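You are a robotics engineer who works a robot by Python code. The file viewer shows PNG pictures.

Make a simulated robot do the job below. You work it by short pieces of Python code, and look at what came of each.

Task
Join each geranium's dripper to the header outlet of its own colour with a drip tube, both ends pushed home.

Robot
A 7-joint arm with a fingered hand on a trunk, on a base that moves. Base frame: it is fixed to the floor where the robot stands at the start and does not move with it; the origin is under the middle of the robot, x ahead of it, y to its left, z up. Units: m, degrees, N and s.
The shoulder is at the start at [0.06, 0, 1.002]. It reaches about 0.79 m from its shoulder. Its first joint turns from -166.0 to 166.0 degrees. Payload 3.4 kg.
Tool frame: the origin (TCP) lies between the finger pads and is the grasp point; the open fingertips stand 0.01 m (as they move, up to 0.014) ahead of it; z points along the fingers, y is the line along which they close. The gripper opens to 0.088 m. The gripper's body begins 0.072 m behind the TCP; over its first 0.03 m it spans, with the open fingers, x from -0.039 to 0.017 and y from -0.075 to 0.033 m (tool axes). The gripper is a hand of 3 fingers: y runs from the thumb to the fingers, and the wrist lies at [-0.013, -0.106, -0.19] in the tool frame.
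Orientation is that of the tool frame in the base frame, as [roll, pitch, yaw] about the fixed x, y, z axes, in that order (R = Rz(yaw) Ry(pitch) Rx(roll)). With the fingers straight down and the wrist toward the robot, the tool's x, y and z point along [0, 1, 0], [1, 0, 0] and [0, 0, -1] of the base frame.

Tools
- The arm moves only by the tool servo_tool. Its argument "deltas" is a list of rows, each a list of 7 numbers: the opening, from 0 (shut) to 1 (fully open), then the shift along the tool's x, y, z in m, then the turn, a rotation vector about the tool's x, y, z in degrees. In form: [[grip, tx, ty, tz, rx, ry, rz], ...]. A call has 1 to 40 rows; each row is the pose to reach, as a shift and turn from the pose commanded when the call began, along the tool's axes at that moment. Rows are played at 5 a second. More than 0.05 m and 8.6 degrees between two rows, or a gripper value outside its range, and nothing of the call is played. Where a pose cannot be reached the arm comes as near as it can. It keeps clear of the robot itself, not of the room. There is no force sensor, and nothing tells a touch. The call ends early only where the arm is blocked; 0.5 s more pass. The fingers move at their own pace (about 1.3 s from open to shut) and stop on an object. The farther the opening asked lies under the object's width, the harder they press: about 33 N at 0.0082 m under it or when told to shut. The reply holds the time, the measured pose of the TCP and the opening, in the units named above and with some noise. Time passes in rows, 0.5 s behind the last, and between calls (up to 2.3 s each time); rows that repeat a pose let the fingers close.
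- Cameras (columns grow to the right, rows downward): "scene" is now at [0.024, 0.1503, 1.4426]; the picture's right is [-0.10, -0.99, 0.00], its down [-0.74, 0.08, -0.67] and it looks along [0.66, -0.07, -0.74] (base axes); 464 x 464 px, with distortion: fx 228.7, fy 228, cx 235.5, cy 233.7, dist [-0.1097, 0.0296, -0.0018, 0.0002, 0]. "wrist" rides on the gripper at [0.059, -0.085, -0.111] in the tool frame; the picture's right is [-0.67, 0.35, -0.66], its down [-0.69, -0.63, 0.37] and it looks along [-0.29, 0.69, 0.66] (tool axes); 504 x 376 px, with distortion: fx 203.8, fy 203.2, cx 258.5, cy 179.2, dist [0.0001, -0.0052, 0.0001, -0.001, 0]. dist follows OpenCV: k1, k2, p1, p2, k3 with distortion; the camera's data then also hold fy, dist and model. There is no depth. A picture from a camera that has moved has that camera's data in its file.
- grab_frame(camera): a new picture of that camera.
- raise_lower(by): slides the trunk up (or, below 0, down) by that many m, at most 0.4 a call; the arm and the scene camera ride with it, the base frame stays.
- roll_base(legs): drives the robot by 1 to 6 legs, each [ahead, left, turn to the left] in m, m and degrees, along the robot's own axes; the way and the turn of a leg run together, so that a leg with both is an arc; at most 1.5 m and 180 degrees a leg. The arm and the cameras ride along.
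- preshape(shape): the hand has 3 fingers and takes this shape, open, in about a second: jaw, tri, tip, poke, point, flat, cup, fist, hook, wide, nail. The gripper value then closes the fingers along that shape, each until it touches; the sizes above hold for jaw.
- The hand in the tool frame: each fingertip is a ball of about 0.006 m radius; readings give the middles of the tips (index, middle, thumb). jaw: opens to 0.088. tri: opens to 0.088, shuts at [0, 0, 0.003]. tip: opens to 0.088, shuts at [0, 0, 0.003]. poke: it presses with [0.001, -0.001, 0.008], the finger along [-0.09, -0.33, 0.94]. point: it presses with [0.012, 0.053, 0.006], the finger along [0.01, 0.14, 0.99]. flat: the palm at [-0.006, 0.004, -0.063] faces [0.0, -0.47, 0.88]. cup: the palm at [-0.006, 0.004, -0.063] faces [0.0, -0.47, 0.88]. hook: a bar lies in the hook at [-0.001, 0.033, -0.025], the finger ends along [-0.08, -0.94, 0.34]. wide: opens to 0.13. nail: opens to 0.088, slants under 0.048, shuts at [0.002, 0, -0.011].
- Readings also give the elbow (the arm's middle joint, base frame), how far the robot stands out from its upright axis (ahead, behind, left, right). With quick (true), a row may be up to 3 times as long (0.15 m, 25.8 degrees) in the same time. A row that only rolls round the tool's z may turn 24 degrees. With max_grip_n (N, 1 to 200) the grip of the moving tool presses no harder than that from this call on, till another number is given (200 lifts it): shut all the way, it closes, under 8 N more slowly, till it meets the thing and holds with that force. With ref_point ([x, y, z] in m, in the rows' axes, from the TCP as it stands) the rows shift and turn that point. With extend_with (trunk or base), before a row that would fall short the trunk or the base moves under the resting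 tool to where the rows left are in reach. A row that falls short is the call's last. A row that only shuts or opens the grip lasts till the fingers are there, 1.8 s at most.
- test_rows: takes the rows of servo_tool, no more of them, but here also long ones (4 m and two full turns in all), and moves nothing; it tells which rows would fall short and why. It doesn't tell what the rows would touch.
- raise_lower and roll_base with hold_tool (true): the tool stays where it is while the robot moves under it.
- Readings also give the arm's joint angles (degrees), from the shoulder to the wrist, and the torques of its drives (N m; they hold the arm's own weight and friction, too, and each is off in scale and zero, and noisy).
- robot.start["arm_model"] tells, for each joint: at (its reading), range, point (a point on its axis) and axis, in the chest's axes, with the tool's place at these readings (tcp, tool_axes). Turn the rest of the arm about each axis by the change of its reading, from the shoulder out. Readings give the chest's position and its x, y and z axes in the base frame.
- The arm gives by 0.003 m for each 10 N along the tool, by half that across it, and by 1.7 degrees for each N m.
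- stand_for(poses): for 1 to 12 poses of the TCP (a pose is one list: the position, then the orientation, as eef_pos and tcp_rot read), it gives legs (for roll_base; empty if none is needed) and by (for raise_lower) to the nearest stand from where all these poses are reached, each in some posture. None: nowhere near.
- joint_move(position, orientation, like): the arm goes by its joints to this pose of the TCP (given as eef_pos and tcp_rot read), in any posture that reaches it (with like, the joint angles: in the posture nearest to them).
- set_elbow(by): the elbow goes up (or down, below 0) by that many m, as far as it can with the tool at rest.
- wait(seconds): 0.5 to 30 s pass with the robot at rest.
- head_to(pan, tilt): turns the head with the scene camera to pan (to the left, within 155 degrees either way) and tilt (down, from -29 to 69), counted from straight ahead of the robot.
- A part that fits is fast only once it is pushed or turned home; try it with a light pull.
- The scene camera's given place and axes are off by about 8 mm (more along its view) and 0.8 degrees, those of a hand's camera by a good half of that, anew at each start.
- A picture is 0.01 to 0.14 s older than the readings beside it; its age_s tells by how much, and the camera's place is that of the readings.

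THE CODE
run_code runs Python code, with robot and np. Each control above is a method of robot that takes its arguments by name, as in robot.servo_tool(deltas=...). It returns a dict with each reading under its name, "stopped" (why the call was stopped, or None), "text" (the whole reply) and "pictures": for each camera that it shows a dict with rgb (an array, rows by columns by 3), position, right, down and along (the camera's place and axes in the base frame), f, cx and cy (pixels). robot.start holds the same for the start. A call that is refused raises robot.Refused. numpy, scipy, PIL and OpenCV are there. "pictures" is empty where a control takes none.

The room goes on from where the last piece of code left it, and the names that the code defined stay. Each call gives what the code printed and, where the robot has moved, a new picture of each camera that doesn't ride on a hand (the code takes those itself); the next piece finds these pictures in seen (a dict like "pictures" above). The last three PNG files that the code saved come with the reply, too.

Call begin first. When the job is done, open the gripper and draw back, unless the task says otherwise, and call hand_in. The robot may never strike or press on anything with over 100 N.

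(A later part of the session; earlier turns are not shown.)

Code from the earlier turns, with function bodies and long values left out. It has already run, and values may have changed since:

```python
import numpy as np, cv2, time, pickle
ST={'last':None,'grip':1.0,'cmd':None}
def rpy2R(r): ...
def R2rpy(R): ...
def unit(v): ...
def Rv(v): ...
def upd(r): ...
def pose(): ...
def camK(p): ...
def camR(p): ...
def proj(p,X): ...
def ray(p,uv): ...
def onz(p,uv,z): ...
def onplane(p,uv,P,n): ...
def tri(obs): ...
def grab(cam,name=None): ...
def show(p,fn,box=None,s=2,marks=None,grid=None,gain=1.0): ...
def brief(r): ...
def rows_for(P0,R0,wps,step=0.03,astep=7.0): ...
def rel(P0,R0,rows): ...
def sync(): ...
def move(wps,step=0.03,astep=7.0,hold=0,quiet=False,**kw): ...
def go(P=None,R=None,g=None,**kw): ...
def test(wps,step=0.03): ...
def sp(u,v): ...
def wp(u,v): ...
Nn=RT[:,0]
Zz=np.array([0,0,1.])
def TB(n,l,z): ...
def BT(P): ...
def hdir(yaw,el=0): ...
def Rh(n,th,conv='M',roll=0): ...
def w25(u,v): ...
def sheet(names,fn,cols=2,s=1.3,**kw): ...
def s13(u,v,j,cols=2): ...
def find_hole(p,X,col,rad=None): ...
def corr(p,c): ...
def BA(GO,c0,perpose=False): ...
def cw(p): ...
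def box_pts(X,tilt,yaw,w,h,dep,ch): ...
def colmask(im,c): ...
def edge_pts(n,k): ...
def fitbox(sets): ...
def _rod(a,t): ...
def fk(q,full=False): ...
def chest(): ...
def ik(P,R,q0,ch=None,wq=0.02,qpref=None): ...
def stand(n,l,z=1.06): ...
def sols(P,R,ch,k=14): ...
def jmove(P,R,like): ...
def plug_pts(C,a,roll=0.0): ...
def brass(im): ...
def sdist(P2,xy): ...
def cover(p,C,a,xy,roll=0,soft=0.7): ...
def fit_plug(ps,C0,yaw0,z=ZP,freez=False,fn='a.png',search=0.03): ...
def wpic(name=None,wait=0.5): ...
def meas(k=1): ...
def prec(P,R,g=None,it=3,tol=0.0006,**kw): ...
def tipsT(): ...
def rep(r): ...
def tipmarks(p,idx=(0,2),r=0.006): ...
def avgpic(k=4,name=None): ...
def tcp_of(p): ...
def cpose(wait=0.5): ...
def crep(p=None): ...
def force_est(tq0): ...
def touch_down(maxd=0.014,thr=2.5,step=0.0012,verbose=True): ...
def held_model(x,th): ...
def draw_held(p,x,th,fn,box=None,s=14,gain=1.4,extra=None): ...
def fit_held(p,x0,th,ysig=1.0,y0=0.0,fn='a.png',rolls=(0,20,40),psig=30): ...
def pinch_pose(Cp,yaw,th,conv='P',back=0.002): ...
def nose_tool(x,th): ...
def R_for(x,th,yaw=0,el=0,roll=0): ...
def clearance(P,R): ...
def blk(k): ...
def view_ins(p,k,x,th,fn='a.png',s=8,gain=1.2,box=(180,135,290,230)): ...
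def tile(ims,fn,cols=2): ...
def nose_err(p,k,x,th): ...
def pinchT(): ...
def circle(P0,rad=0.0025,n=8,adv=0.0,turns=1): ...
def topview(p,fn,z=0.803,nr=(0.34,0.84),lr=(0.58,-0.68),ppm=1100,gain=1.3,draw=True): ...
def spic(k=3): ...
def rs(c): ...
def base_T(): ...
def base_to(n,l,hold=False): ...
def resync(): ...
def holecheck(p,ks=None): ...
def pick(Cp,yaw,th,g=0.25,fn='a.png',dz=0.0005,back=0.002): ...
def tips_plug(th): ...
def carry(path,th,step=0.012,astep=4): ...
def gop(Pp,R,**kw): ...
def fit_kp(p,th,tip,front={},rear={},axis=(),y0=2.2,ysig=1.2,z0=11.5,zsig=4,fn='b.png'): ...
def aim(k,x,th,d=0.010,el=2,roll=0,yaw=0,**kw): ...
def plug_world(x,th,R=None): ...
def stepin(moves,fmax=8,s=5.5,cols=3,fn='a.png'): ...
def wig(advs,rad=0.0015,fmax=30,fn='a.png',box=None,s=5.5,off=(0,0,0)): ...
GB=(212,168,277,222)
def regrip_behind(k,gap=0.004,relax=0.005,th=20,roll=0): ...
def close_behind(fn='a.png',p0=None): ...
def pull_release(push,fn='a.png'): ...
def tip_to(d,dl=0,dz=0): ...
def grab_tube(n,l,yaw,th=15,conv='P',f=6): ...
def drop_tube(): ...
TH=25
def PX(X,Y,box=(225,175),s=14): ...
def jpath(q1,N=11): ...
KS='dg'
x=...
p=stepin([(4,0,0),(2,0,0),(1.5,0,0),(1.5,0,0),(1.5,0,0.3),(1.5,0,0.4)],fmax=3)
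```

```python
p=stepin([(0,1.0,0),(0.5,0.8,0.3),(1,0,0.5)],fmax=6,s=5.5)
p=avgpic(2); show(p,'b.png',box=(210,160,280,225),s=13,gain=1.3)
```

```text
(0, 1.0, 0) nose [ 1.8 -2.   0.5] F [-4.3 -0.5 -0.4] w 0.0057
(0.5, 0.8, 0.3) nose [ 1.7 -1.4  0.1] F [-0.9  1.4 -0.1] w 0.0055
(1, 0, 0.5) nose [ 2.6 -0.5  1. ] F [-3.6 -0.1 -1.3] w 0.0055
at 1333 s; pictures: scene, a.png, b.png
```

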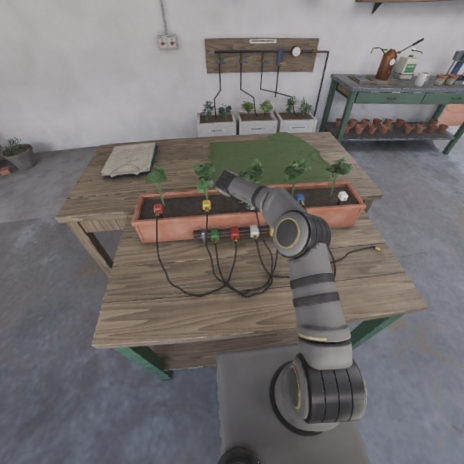

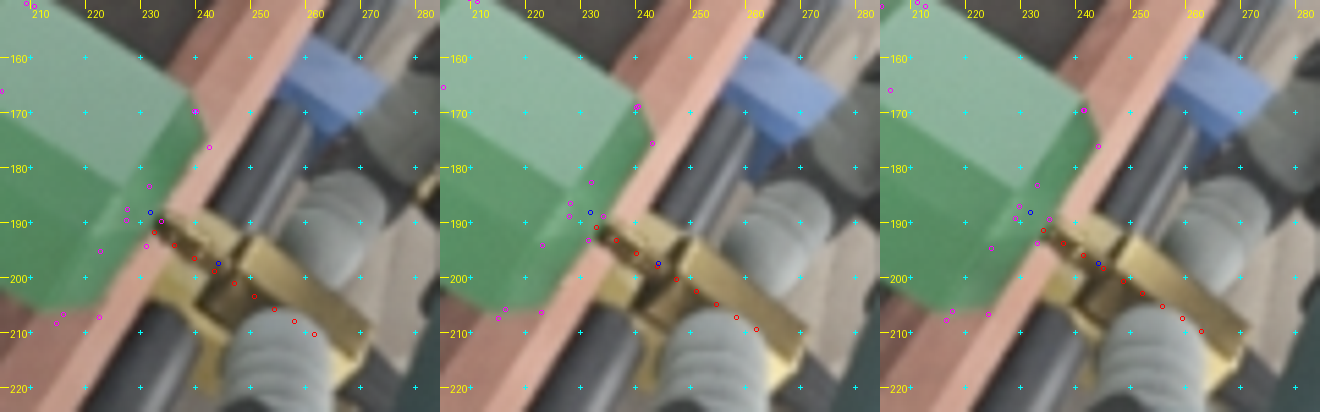

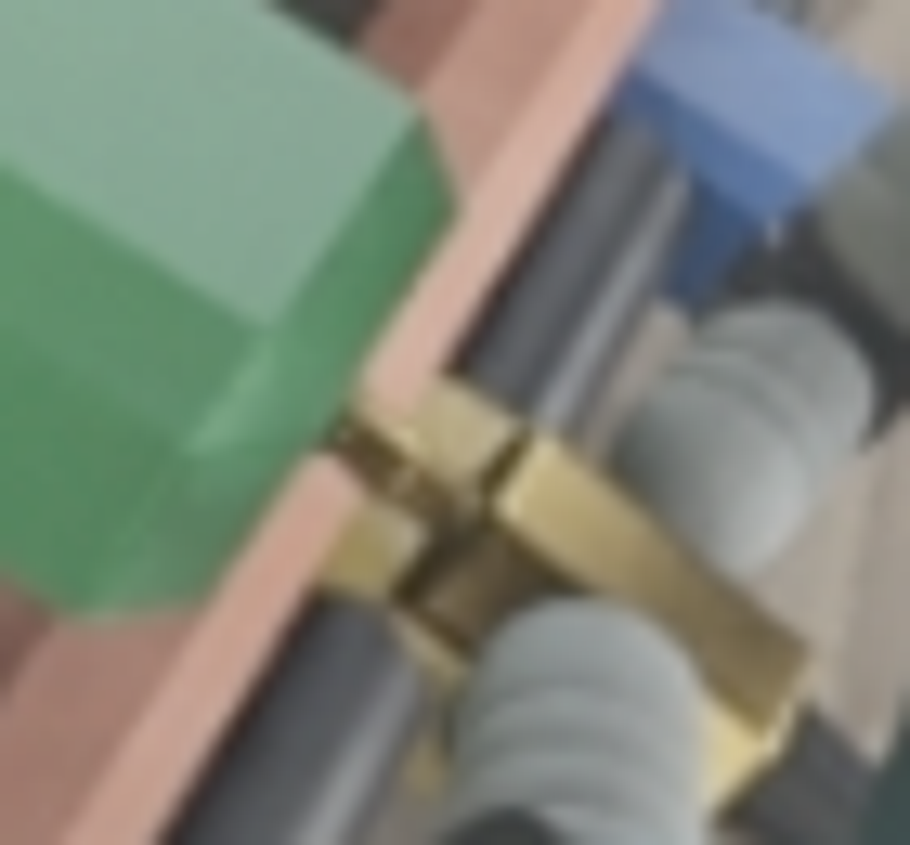

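```python
p=stepin([(0.8,0.5,1.2),(1.2,0.3,0.8),(2,0,0.3),(2,0,0),(2,0,0)],fmax=8,fn='b.png')
p=wig([0.001,0.0012],rad=0.0015,fmax=11,box=GB,s=6.5)
```

```text
(0.8, 0.5, 1.2) nose [5.  1.9 2.6] F [-4.7 -2.  -3.2] w 0.0056
(1.2, 0.3, 0.8) nose [5.8 1.8 2.6] F [-1.3  1.1 -0.7] w 0.0056
(2, 0, 0.3) nose [5.2 0.7 2.3] F [-5.6 -1.3 -2.8] w 0.0054
(2, 0, 0) nose [ 7.2 -0.2  2.1] F [-6.4 -1.9 -3.2] w 0.0051
(2, 0, 0) nose [9.3 0.8 2.5] F [-5.8  0.1 -2. ] w 0.005
F [-7.9  0.7 -3.2] w 0.0045
F [-11.3   0.8  -4.5] w 0.0045
at 1345 s; pictures: scene, b.png, a.png
```

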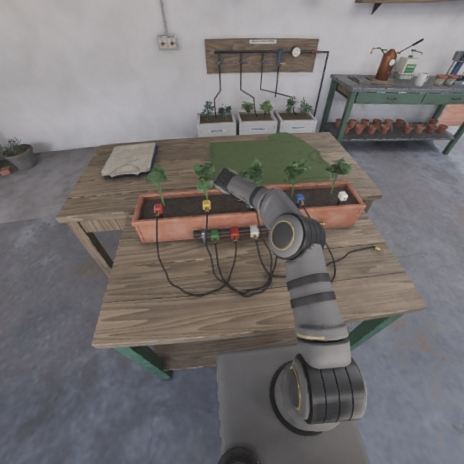

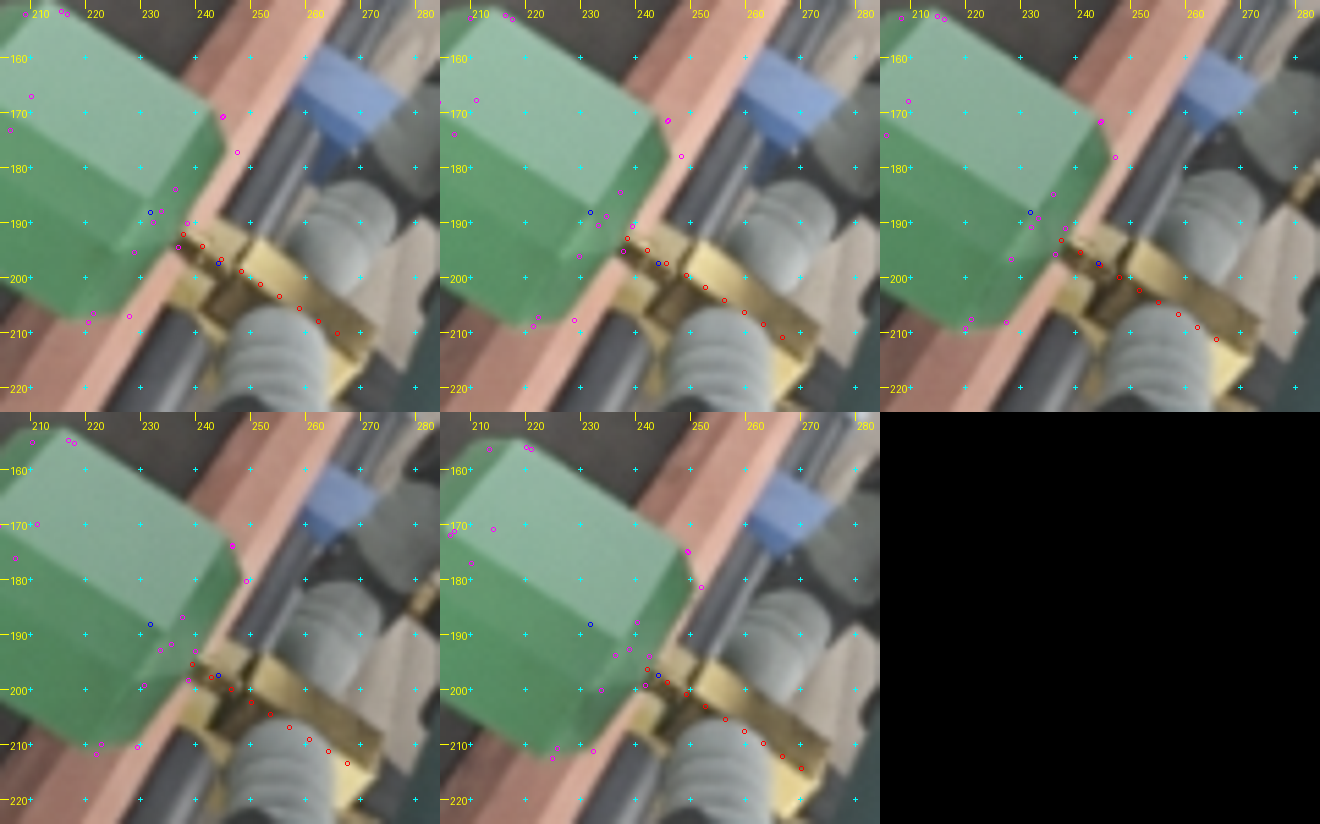

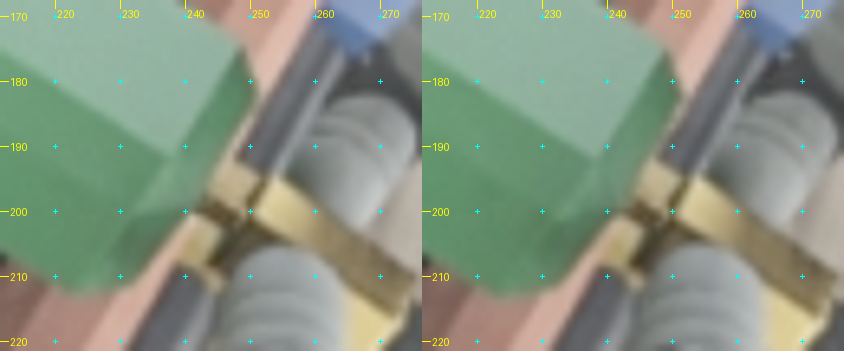

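```python
p=regrip_behind(KS,gap=0.004,relax=0.003); show(p,'c.png',box=GB,s=11,gain=1.4,grid=10); print(ST['last']['joint angles'])
```

```text
relaxed [-2.6  0.1 -3.3]
[ 0.764  -0.0451  0.9681]
[8.3, 55.0, 37.3, 67.9, 104.9, -76.1, -39.6]
at 1350 s; pictures: scene, c.png
```

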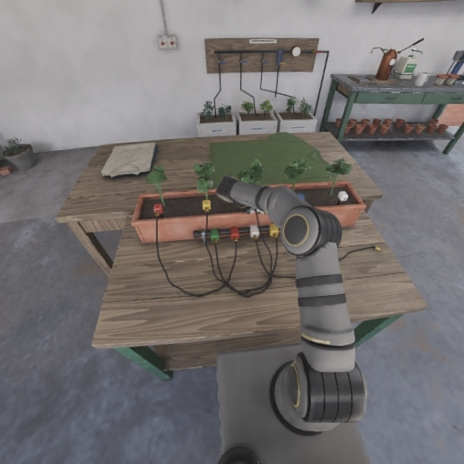

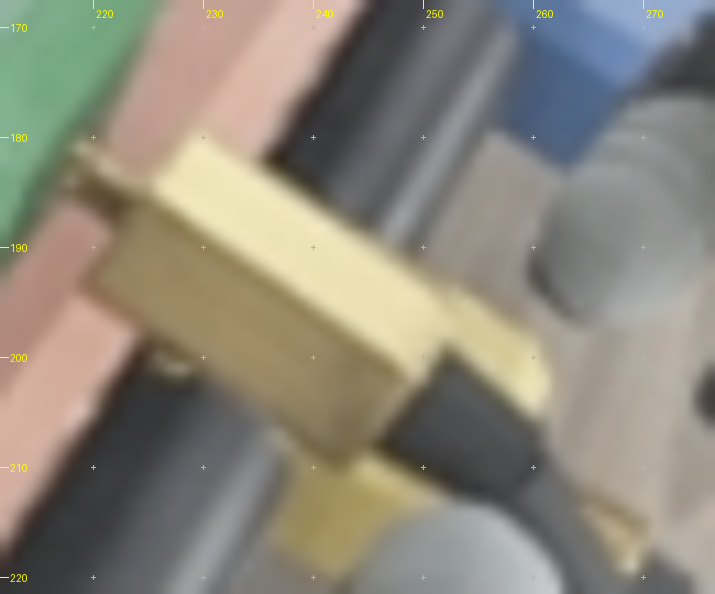

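```python
go(ST['cmd'][0]+TB(0.0005,0.0010,0.0),quiet=True); ST['tq0']=ST['last']['joint torques']
close_behind(fn='b.png',p0=wpic(wait=0))
p=wig([0.002,0.003,0.002],rad=0.0028,fmax=20,box=GB,s=6.5)
```

```text
[-0.3 -0.6 -0.6] 0.0021
[-15.5  -1.4  -3.9] 0.0021
F [-12.3  -1.7  -2.6] w 0.0024
F [-11.1  -2.1  -2. ] w 0.0028
F [-19.2  -0.   -3. ] w 0.0029
at 1369 s; pictures: scene, b.png, a.png
```

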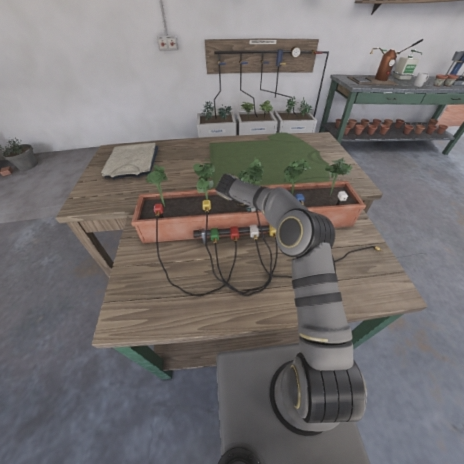

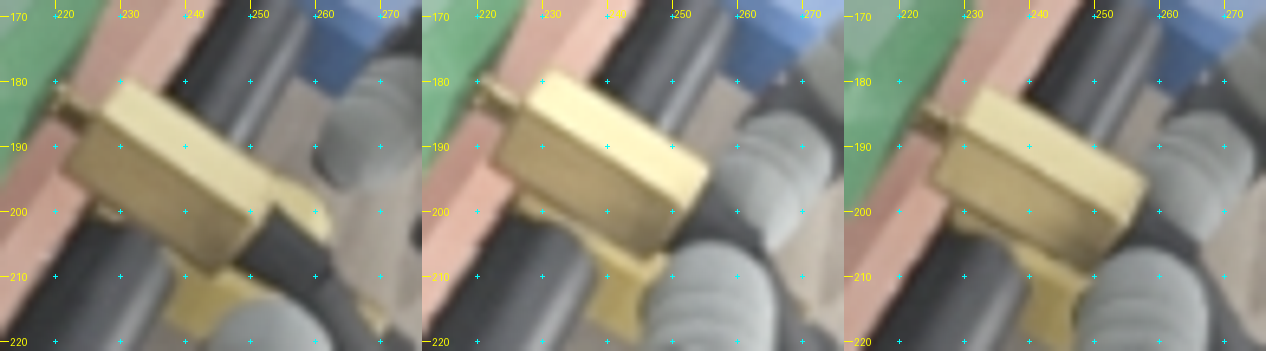

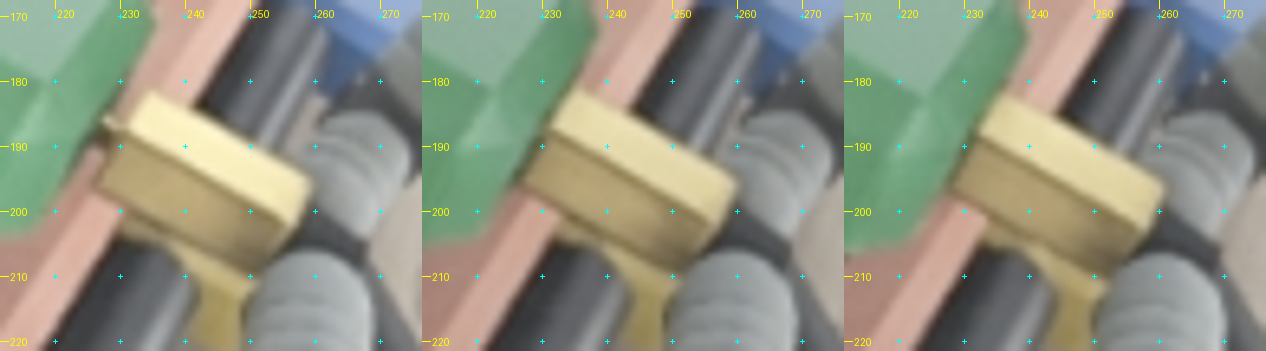

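```python
p=wig([0.001],rad=0.0016,fmax=22,box=GB,s=6.5,fn='b.png',off=(0,0,0.0003))
p=pull_release(0)
```

```text
F [-16.7   0.   -3.5] w 0.0027
neutral [-5.7 -1.  -3. ]
pull [ 2.9 -1.2 -1.5]
at 1376 s; pictures: scene, b.png, a.png
```

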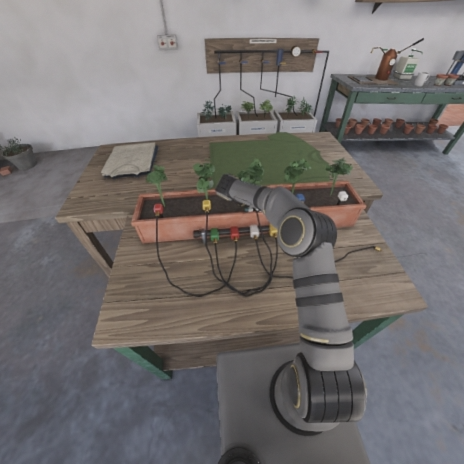

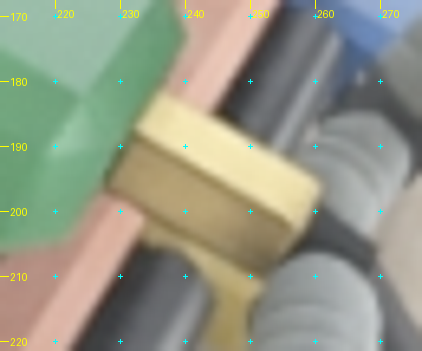

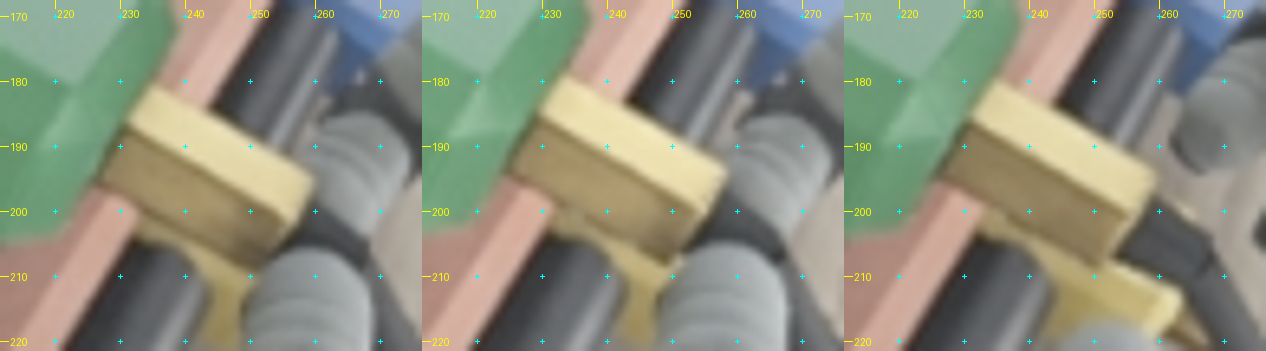

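```python
go(ST['cmd'][0]+Zz*0.03-Nn*0.012,step=0.006,quiet=True); go(ST['cmd'][0]+Zz*0.02-Nn*0.05,step=0.012,quiet=True); p=wpic(); show(p,'b.png',s=2)
go(TB(0.64,-0.06,1.04),Rh(hdir(0),TH,'P'),0.25,step=0.02)
base_to(-0.04,-0.06); base_to(-0.04,-0.50)
ps_=spic(); topview(ps_,'a.png',nr=(0.34,0.84),lr=(0.2,-0.68),ppm=1500); print(BT(pose()[0]))
for st in [(0.10,-0.50,1.10),(0.10,-0.50,1.06),(0.10,-0.42,1.10)]:
    out=[]
    for (n,l,z,yw) in [(0.668,-0.51,0.795,95),(0.56,-0.51,0.795,95)]:
        q,e,_=ik(TB(n,l,z),Rh(hdir(yw),15,'P'),[-3,40,-25,105,97,43,-91],stand(*st)); out.append((np.round(q).astype(int).tolist(),round(e,1)))
    print(st,out)
Pt=TB(0.48,-0.50,0.97); Rt=Rh(hdir(95),15,'P')
q,e,_=ik(Pt,Rt,[-3,30,-25,105,97,43,-91]); print(np.round(q),e); jpath(q,6)
```

```text
t 1381.7 P [0.6448 0.0315 1.0417] rpy [179.8, -25.0, 8.3] err mm [ 2.8 -0.4  1.7] deg [-0.2 -0.   0. ] w 0.0222 q [24.9, 18.3, 46.1, 109.0, 116.2, -67.1, -30.7]
base (array([-0.0413, -0.0576]), -0.1999999999999993) None q [24.8, 18.3, 46.0, 109.1, 116.2, -67.3, -30.6]
base (array([-0.0383, -0.507 ]), 0.20000000000000107) None q [24.8, 18.3, 46.0, 109.1, 116.2, -67.3, -30.6]
[ 0.4742 -0.5043  1.0418]
(0.1, -0.5, 1.1) [([-7, 56, -21, 96, 108, 34, -99], np.float64(0.0)), ([-13, 48, -27, 123, 126, 44, -121], np.float64(0.0))]
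(0.1, -0.5, 1.06) [([-8, 50, -23, 99, 101, 34, -92], np.float64(0.0)), ([-12, 38, -28, 127, 118, 39, -117], np.float64(0.0))]
(0.1, -0.42, 1.1) [([3, 60, -24, 90, 99, 41, -96], np.float64(0.0)), ([2, 50, -28, 116, 112, 48, -119], np.float64(0.0))]
[-17.  20. -31. 116.  73.  32. -69.] 0.0007232922827278744
0.0 tcp [ 0.48 -0.51  1.04] cam [ 0.48 -0.42  1.17] wrist [ 0.38 -0.4   1.21] elbow [ 0.13 -0.53  1.34]
0.2 tcp [ 0.52 -0.51  1.02] cam [ 0.49 -0.42  1.14] wrist [ 0.39 -0.43  1.18] elbow [ 0.14 -0.52  1.34]
0.4 tcp [ 0.54 -0.51  1.01] cam [ 0.49 -0.42  1.12] wrist [ 0.4  -0.47  1.16] elbow [ 0.14 -0.51  1.34]
0.6 tcp [ 0.55 -0.5   0.99] cam [ 0.47 -0.44  1.11] wrist [ 0.4  -0.5   1.15] elbow [ 0.14 -0.5   1.33]
0.8 tcp [ 0.52 -0.5   0.98] cam [ 0.43 -0.45  1.09] wrist [ 0.39 -0.54  1.15] elbow [ 0.14 -0.5   1.33]
1.0 tcp [ 0.48 -0.5   0.97] cam [ 0.39 -0.48  1.09] wrist [ 0.38 -0.57  1.15] elbow [ 0.14 -0.49  1.33]
at 1387 s; pictures: scene, b.png, a.png
```

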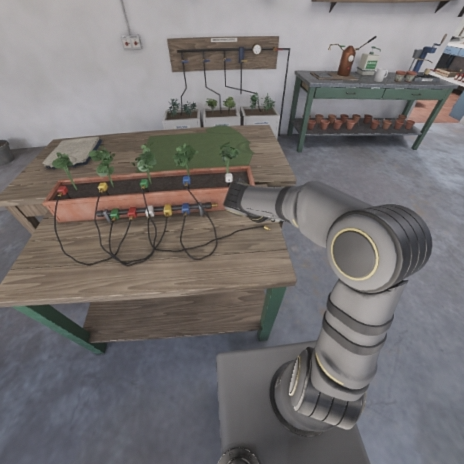

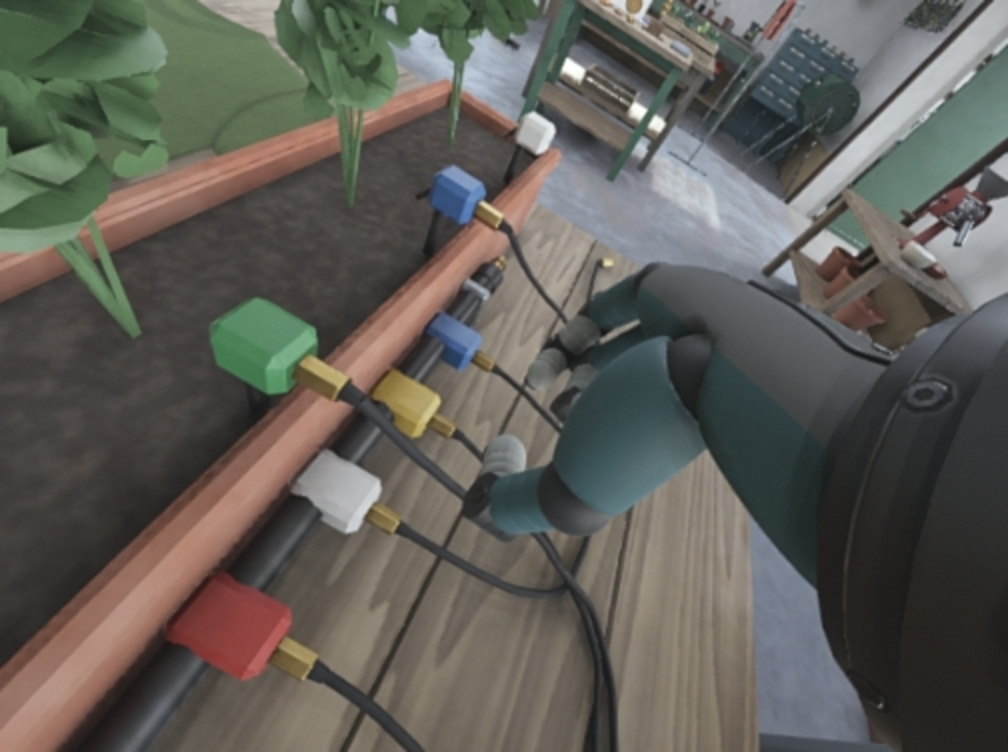

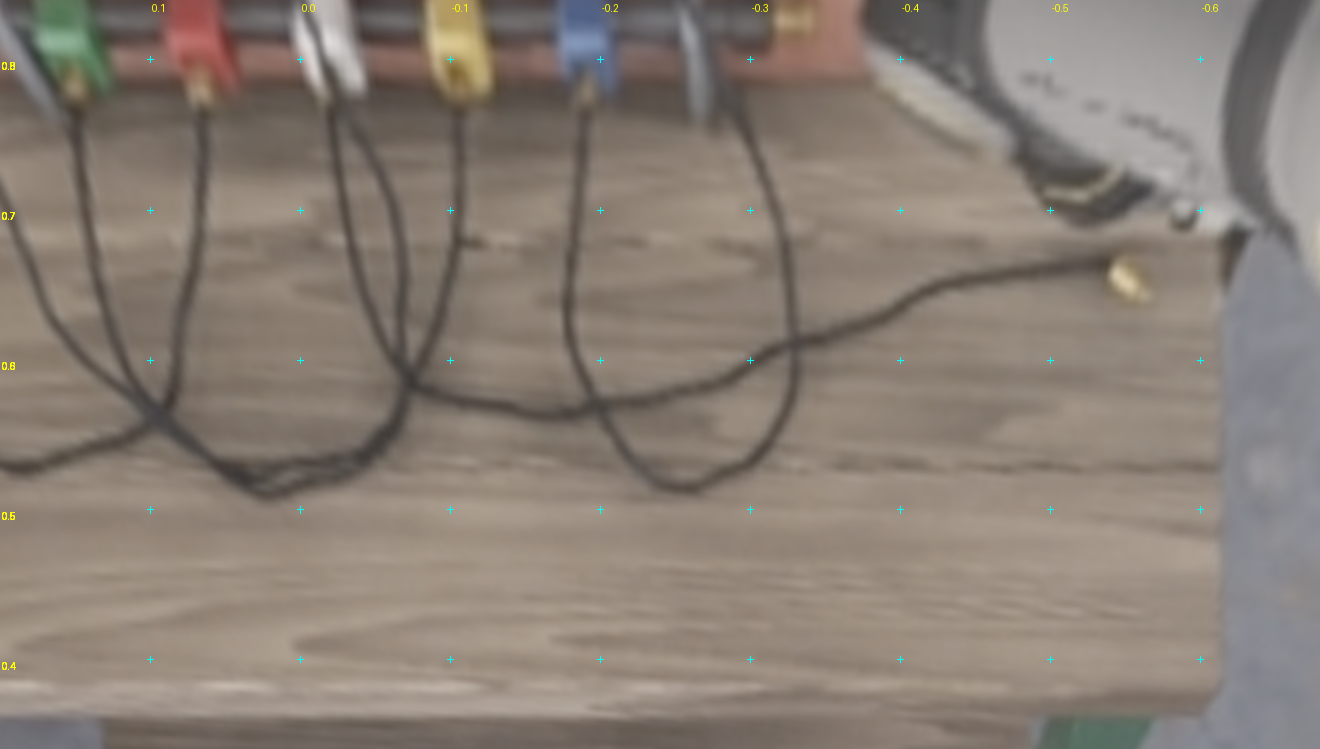

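```python
jmove(Pt,Rt,q)
base_to(0.10,-0.47)
r=go(TB(0.663,-0.515,0.85),Rh(hdir(95),15,'P'),0.22,step=0.015)
p=wpic(); show(p,'b.png',s=2); topview(p,'a.png',nr=(0.58,0.74),lr=(-0.40,-0.60),ppm=5000)
```

```text
ik [-17.  20. -31. 116.  73.  32. -69.] 2.048686969598251e-08
{'t': 1389.8, 'eef_pos': [0.5465, -0.426, 0.9706], 'tcp_rot': [179.6, -15.0, 103.4], 'width': 0.0223, 'stopped': None, 'joint angles': [-17.2, 20.1, -31.2, 115.6, 73.4, 31.9, -69.4]}
err [0.1 0.4 0.6] [ 0.1 -0.4  0.1]
base (array([ 0.1055, -0.4671]), 0.5) None q [-17.1, 20.3, -31.3, 115.3, 73.0, 32.2, -68.7]
t 1394.5 P [ 0.7304 -0.4158  0.8496] rpy [179.9, -15.1, 103.2] err mm [ 0.7 -0.6 -0.4] deg [ 0.1 -0.1 -0. ] w 0.0187 q [-2.0, 47.1, -22.8, 99.8, 94.4, 36.4, -90.9]
at 1395 s; pictures: scene, b.png, a.png
```

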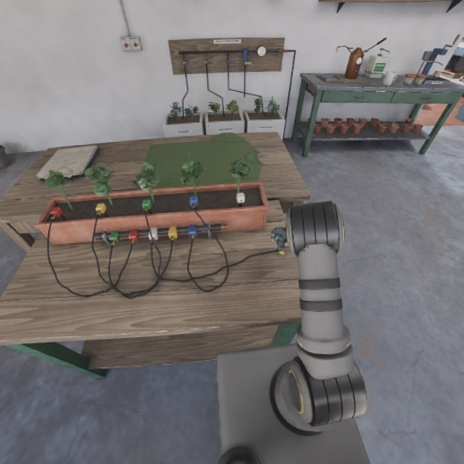

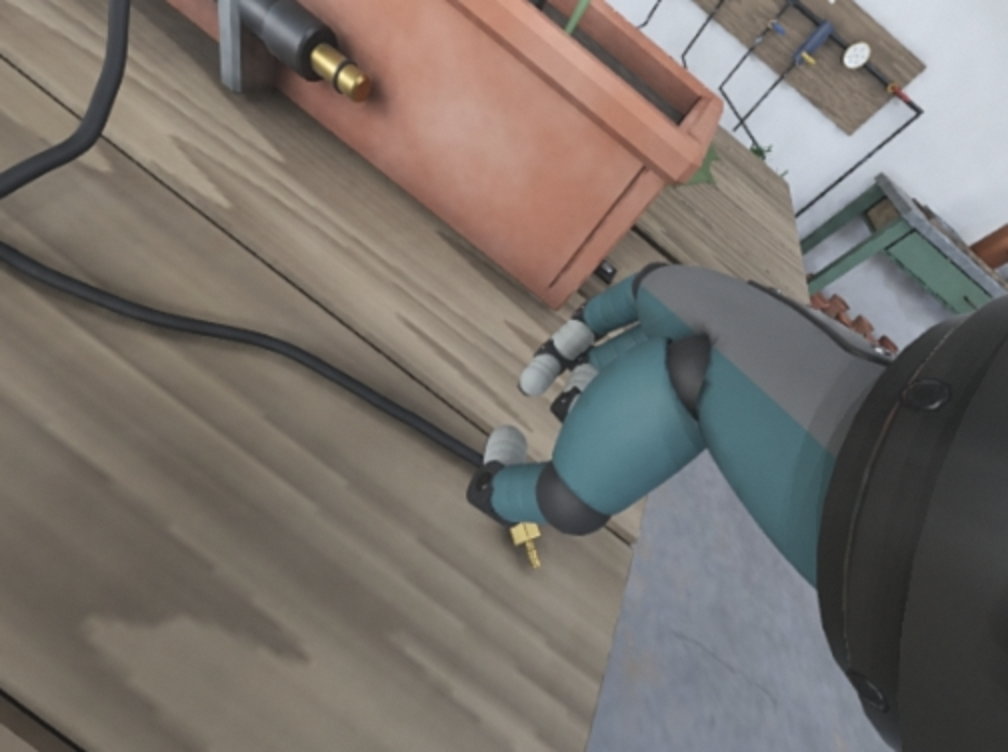

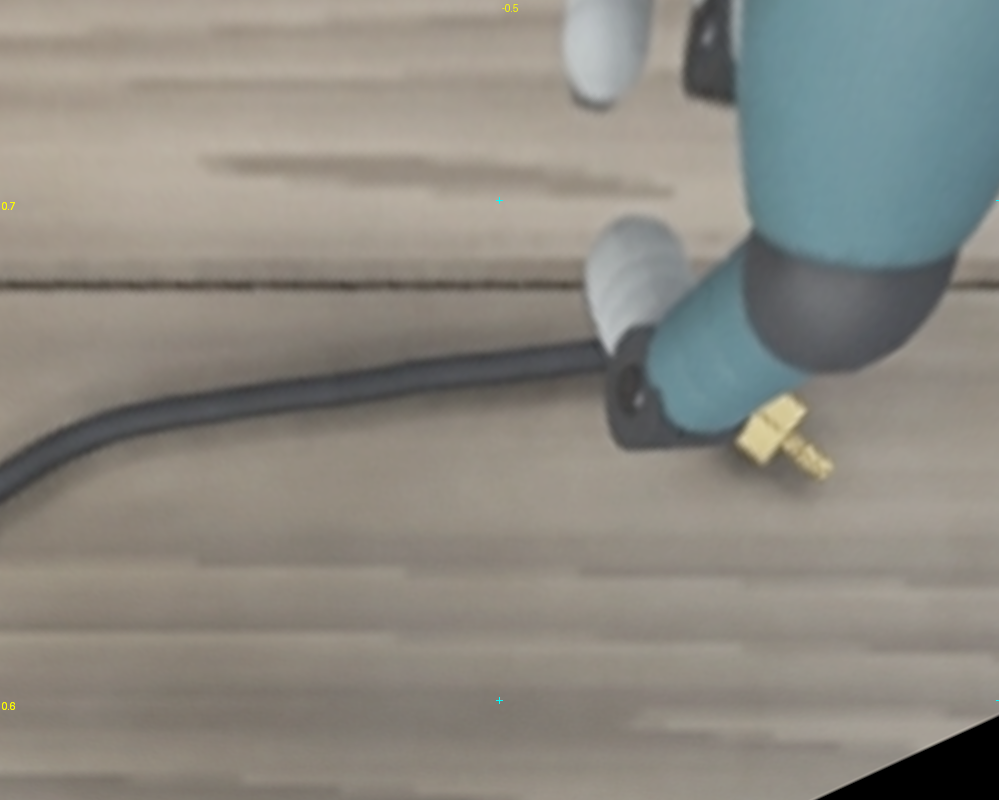

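```python
ps=grab_tube(0.666,-0.495,97.5)
for (n,l,z) in [(0.65,-0.495,0.797),(0.62,-0.492,0.797),(0.59,-0.488,0.797)]:
    r=go(TB(n,l,z),step=0.006,quiet=True); ps.append(wpic(wait=0)); print(r['width'],np.round(r['joint angles']))
tile([show(q,None,box=(170,130,350,290),s=2.4) for q in ps],'a.png',cols=3)
ps_=spic(); topview(ps_,'b.png',nr=(0.45,0.80),lr=(-0.2,-0.68),ppm=2000)
```

```text
[ 666.9 -494.   794.4] [ 665.3 -492.4  795.5] [[670.3, -491.0, 806.3], [655.8, -494.8, 806.1]] [[3.5, 5.2, -10.3], [1.6, -9.7, -10.5]] 0.0006 [-13.1, -3.81]
0.0006 [  -2.   54.  -20.  100.  106.   37. -104.]
0.0 [  -3.   51.  -20.  108.  111.   38. -112.]
0.0 [  -4.   48.  -21.  116.  116.   40. -118.]
at 1405 s; pictures: scene, a.png, b.png
```

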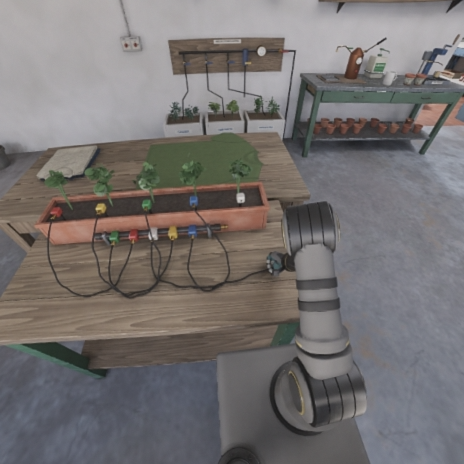

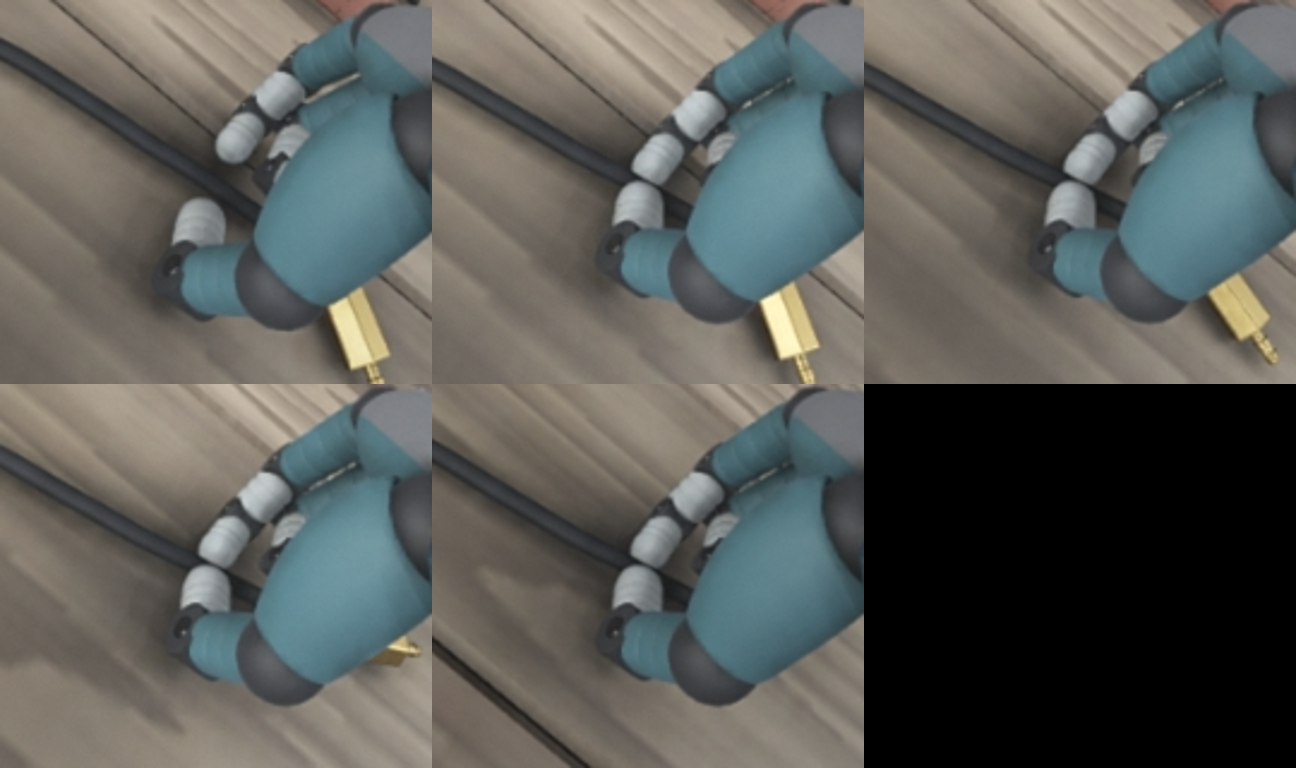

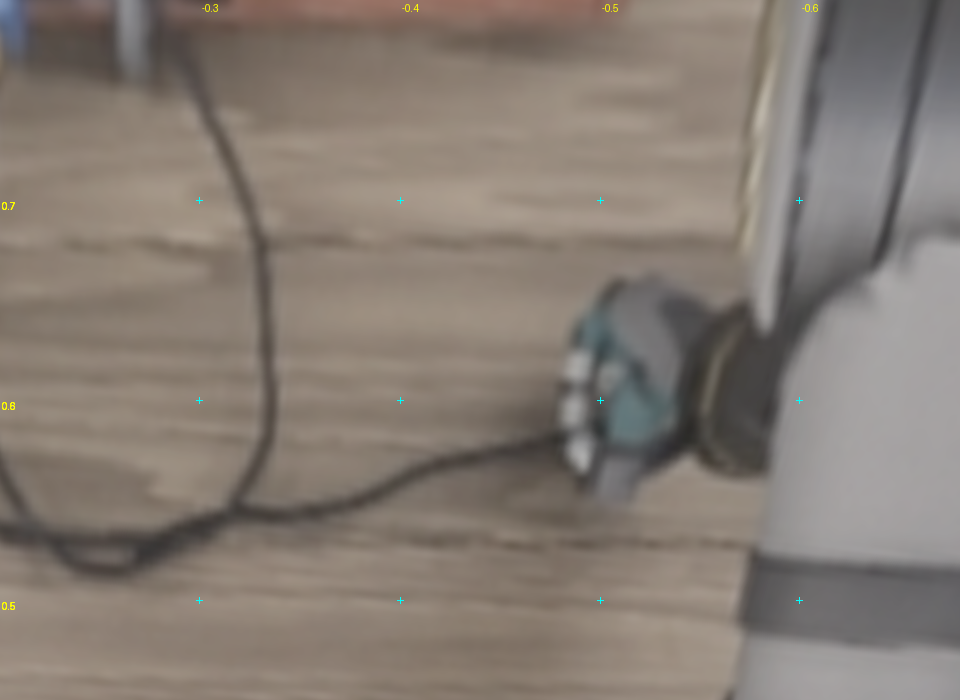

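```python
drop_tube()
r=go(TB(0.57,-0.54,0.90),Rh(hdir(60),20,'P'),0.25,step=0.012)
p=wpic(); show(p,'b.png',s=2); topview(p,'a.png',nr=(0.52,0.68),lr=(-0.42,-0.62),ppm=5000)
```

```text
t 1409.8 P [ 0.6422 -0.4527  0.901 ] rpy [-179.7, -20.1, 67.8] err mm [1.  0.5 1. ] deg [ 0.2  0.2 -0.3] w 0.0209 q [-9.9, 21.4, -28.4, 133.6, 133.7, 20.5, -105.6]
at 1410 s; pictures: scene, b.png, a.png
```

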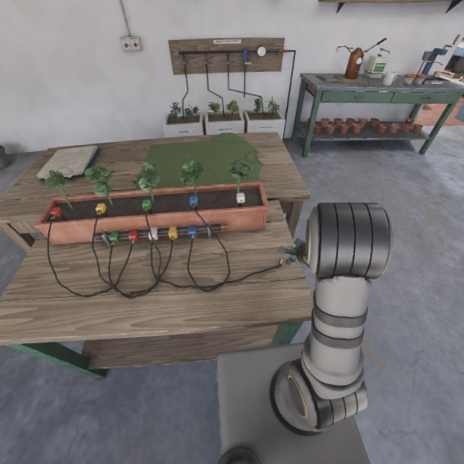

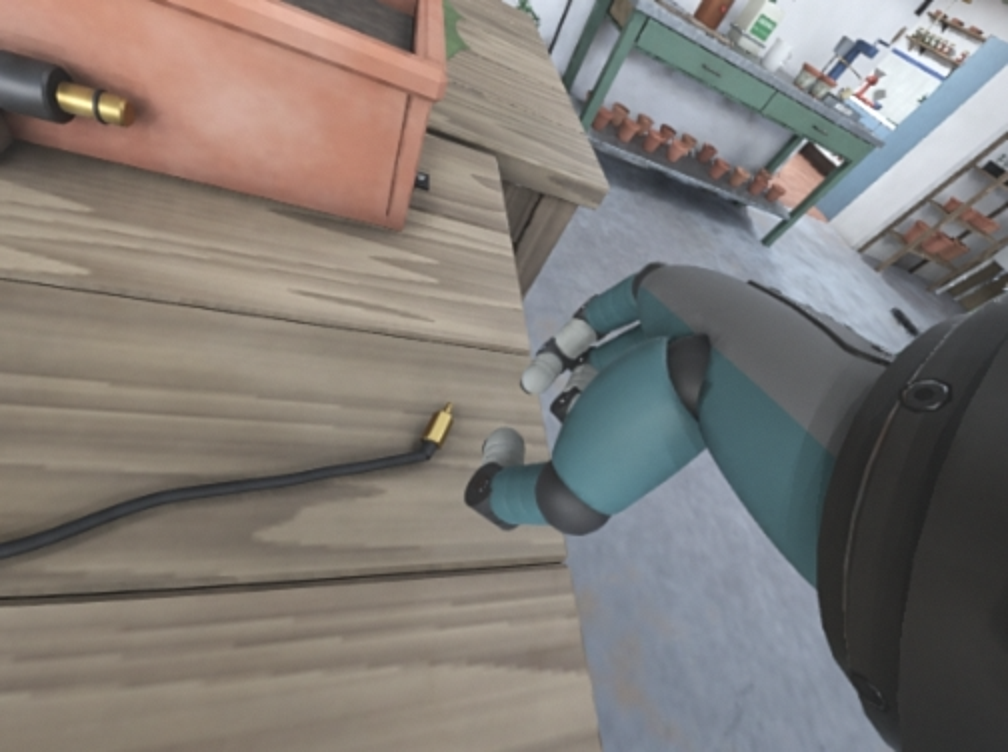

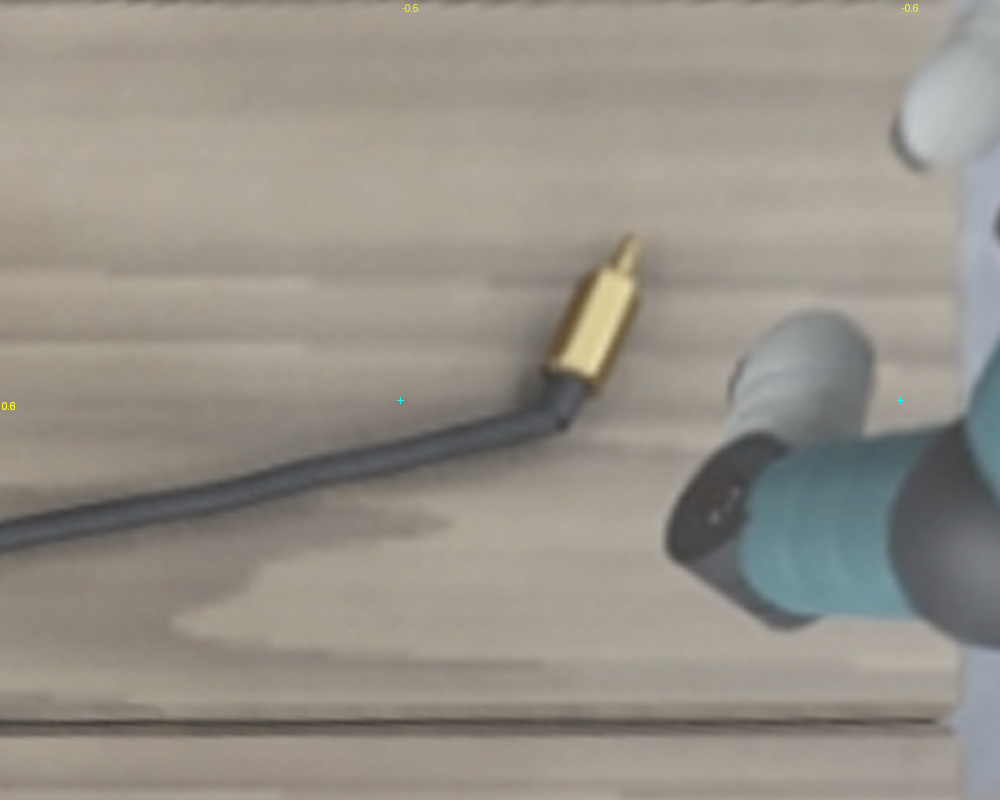

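```python
Cp=TB(0.613,-0.538,0.8055); yaw=-22
r=go(TB(0.55,-0.54,0.96),step=0.015,quiet=True)
Pt=TB(0.55,-0.53,0.94); Rt=Rh(hdir(yaw),TH,'P')
q,e,_=ik(Pt,Rt,[15,40,35,110,100,-72,0]); print(np.round(q),e); jpath(q,6)
q2,e,_=ik(*pinch_pose(Cp,yaw,TH),q); print(np.round(q2),e)
```

```text
[ 23.  27.  38. 120. 113. -69.  -2.] 0.00020402135979076424
0.0 tcp [ 0.55 -0.54  0.96] cam [ 0.48 -0.48  1.09] wrist [ 0.42 -0.55  1.13] elbow [ 0.22 -0.48  1.36]
0.2 tcp [ 0.56 -0.55  0.94] cam [ 0.52 -0.48  1.07] wrist [ 0.45 -0.53  1.13] elbow [ 0.24 -0.48  1.35]
0.4 tcp [ 0.56 -0.55  0.93] cam [ 0.55 -0.47  1.06] wrist [ 0.47 -0.5   1.11] elbow [ 0.26 -0.48  1.35]
0.6 tcp [ 0.56 -0.55  0.92] cam [ 0.57 -0.46  1.05] wrist [ 0.48 -0.46  1.11] elbow [ 0.27 -0.48  1.34]
0.8 tcp [ 0.56 -0.54  0.92] cam [ 0.58 -0.46  1.05] wrist [ 0.5  -0.43  1.1 ] elbow [ 0.29 -0.49  1.33]
1.0 tcp [ 0.55 -0.53  0.94] cam [ 0.59 -0.45  1.07] wrist [ 0.5  -0.4   1.11] elbow [ 0.3  -0.5   1.32]
[ 12.  59.  24.  97.  98. -65.   6.] 0.003833772606108568
at 1412 s; pictures: scene
```

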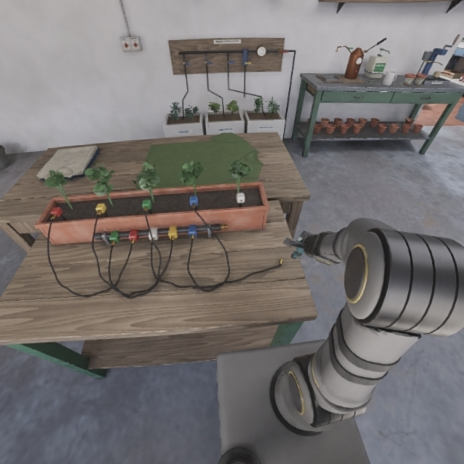

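```python
jmove(Pt,Rt,q)
r=go(Cp-hdir(yaw)*0.035+Zz*0.04,Rh(hdir(yaw),TH,'P'),0.25,step=0.012)
p=wpic(); Cp,yaw=fit_plug(p,Cp,yaw,fn='b.png',search=0.015)
p=pick(Cp,yaw,TH,g=0.25,back=0.004,dz=0.0); tips_plug(TH)
```

```text
ik [ 23.  27.  38. 120. 113. -69.  -2.] 1.496814004477741e-09
{'t': 1414.1, 'eef_pos': [0.6203, -0.4467, 0.9404], 'tcp_rot': [-179.8, -25.1, -14.0], 'width': 0.0209, 'stopped': None, 'joint angles': [23.1, 26.5, 37.7, 119.8, 112.9, -68.6, -2.7]}
err [ 0.3 -0.6  0.4] [ 0.2 -0.1 -0.1]
t 1416.3 P [ 0.651  -0.4375  0.8448] rpy [-179.9, -24.9, -13.9] err mm [ 1.5 -0.8 -0.7] deg [ 0.1  0.1 -0.1] w 0.0209 q [15.1, 47.4, 29.6, 109.0, 101.7, -67.4, 7.2]
plug [ 0.6115 -0.5373  0.8055] yaw -24.8 cost 11.2
cmd [ 610.  -537.8  800.7] cam-cmd [-2.2  0.6 -0.1] [0.1  0.1  0.08] read-cmd [0.8 0.4 1.4] w 0.0209 tq [0.53, -13.03, 2.7, -3.68, -0.4, -0.36, 0.05]
cmd [ 610.  -537.8  794.7] cam-cmd [-2.2  1.   0.6] [0.15 0.03 0.1 ] read-cmd [ 1.7 -0.6  1.2] w 0.0213 tq [1.05, -10.83, 2.02, -2.46, -0.05, -0.03, -0.11]
[ 610.  -537.8  794.7] [ 611.7 -538.3  795.9] [[602.5, -552.7, 806.7], [615.7, -521.6, 806.9]] [[2.5, 16.8, -10.8], [1.6, -16.9, -11.4]] 0.0213 [-10.83, -2.46]
F [0.5 1.  4.9]
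[ 610.  -537.8  794.7] [ 611.5 -538.6  795.4] [[605.9, -545.5, 806.7], [614.4, -525.9, 807.0]] [[2.7, 8.6, -11.2], [2.4, -12.8, -11.7]] 0.0093 [-12.25, -2.59]
[ 610.  -537.8  797.7] [ 610.5 -538.5  797. ] [[605.7, -545.9, 807.9], [612.2, -524.9, 808.4]] [[3.4, 8.8, -10.5], [1.0, -13.0, -12.1]] 0.0091 [-14.03, -3.54]
tips (nose,left,up) [[-1.4, -8.8, 11.0], [-4.2, 13.0, 11.4]] mid [-2.8  2.1 11.2]
at 1424 s; pictures: scene, b.png, a.png, c.png
```

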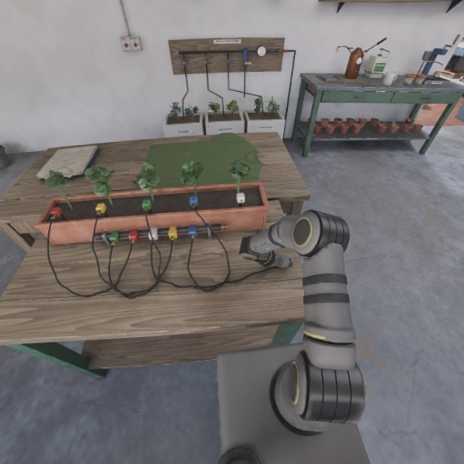

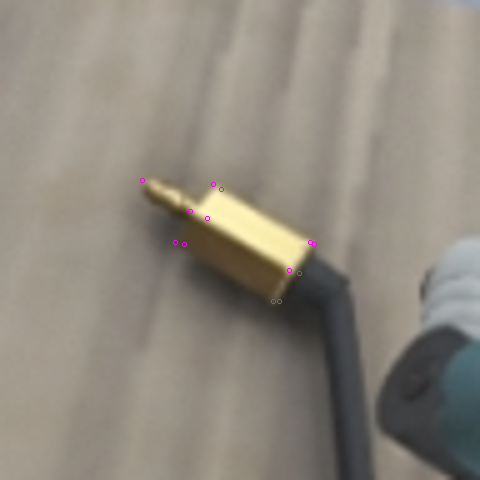

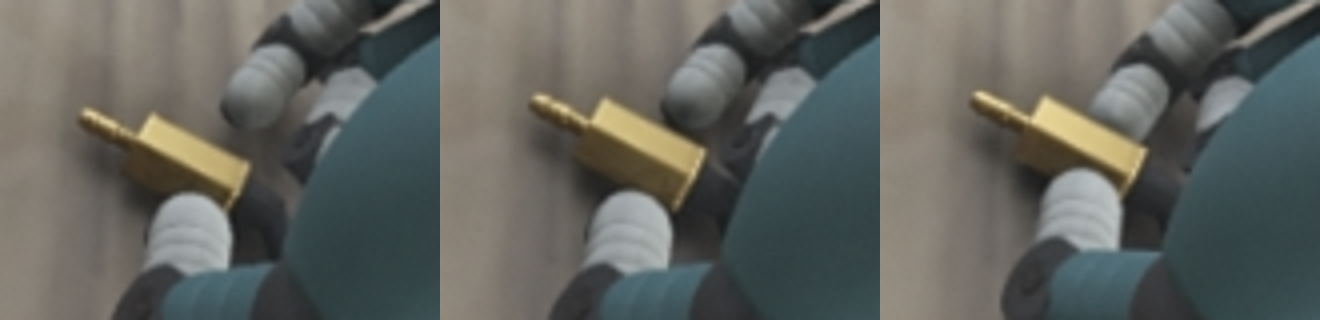

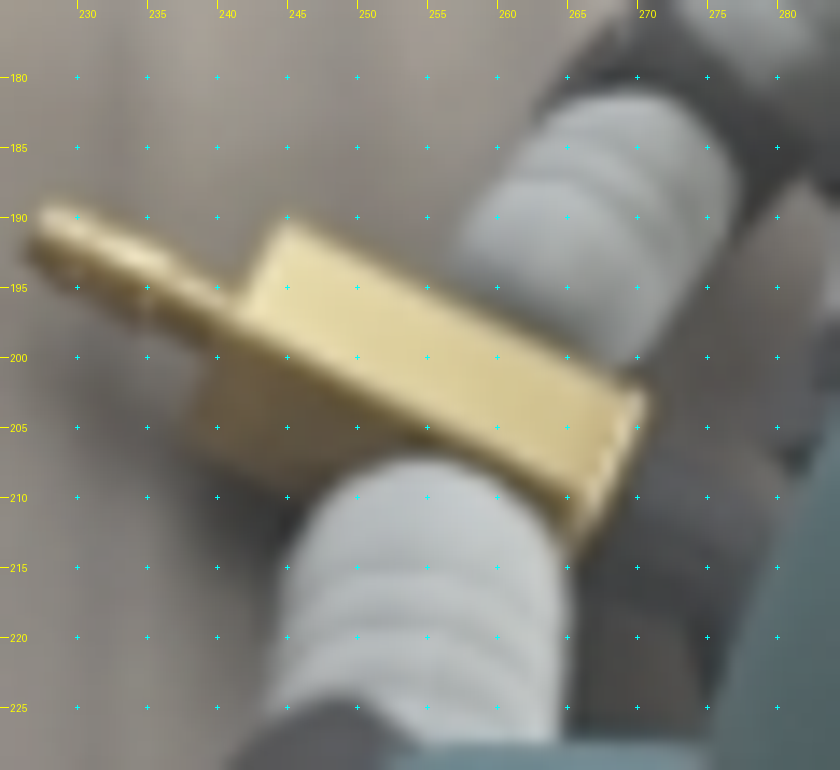

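```python
r=go(g=0.0,hold=3,quiet=True,max_grip_n=12); print(r['width'])
r=go(g=0.0,hold=3,quiet=True,max_grip_n=17); print(r['width'])
ps=[wpic(wait=0)]+carry([(0.62,-0.52,0.82,-20)],TH)
base_to(0.125,-0.41,hold=True); print(ST['last']['width'])
ps+=carry([(0.645,-0.47,0.86,-8),(0.68,-0.43,0.91,0),(0.73,-0.401,0.953,0)],TH)
KS='dw'
p=avgpic(3); holecheck(p,['dw']); tips_plug(TH)
show(p,'b.png',s=2); show(p,'c.png',box=(225,175,285,230),s=14,gain=1.5,grid=5)
```

```text
0.0081
0.0081
(0.62, -0.52, 0.82, -20) 0.0081 [ 12.  56.  27.  98. 100. -68.   3.]
base (array([ 0.124 , -0.4093]), -0.39999999999999947) None q [17.9, 51.4, 24.2, 105.2, 95.5, -61.2, 3.8]
0.008
(0.645, -0.47, 0.86, -8) 0.008 [ 15.  46.  28. 106.  95. -61.  -4.]
(0.68, -0.43, 0.91, 0) 0.008 [ 14.  42.  32. 102.  98. -61. -16.]
(0.73, -0.401, 0.953, 0) 0.0074 [ 10.  46.  34.  84. 104. -69. -28.]
dw [-0.5 -0.3]; 
tips (nose,left,up) [[-2.6, -9.0, 10.9], [-3.3, 12.5, 11.4]] mid [-2.9  1.8 11.2]
at 1435 s; pictures: scene, b.png, c.png
```

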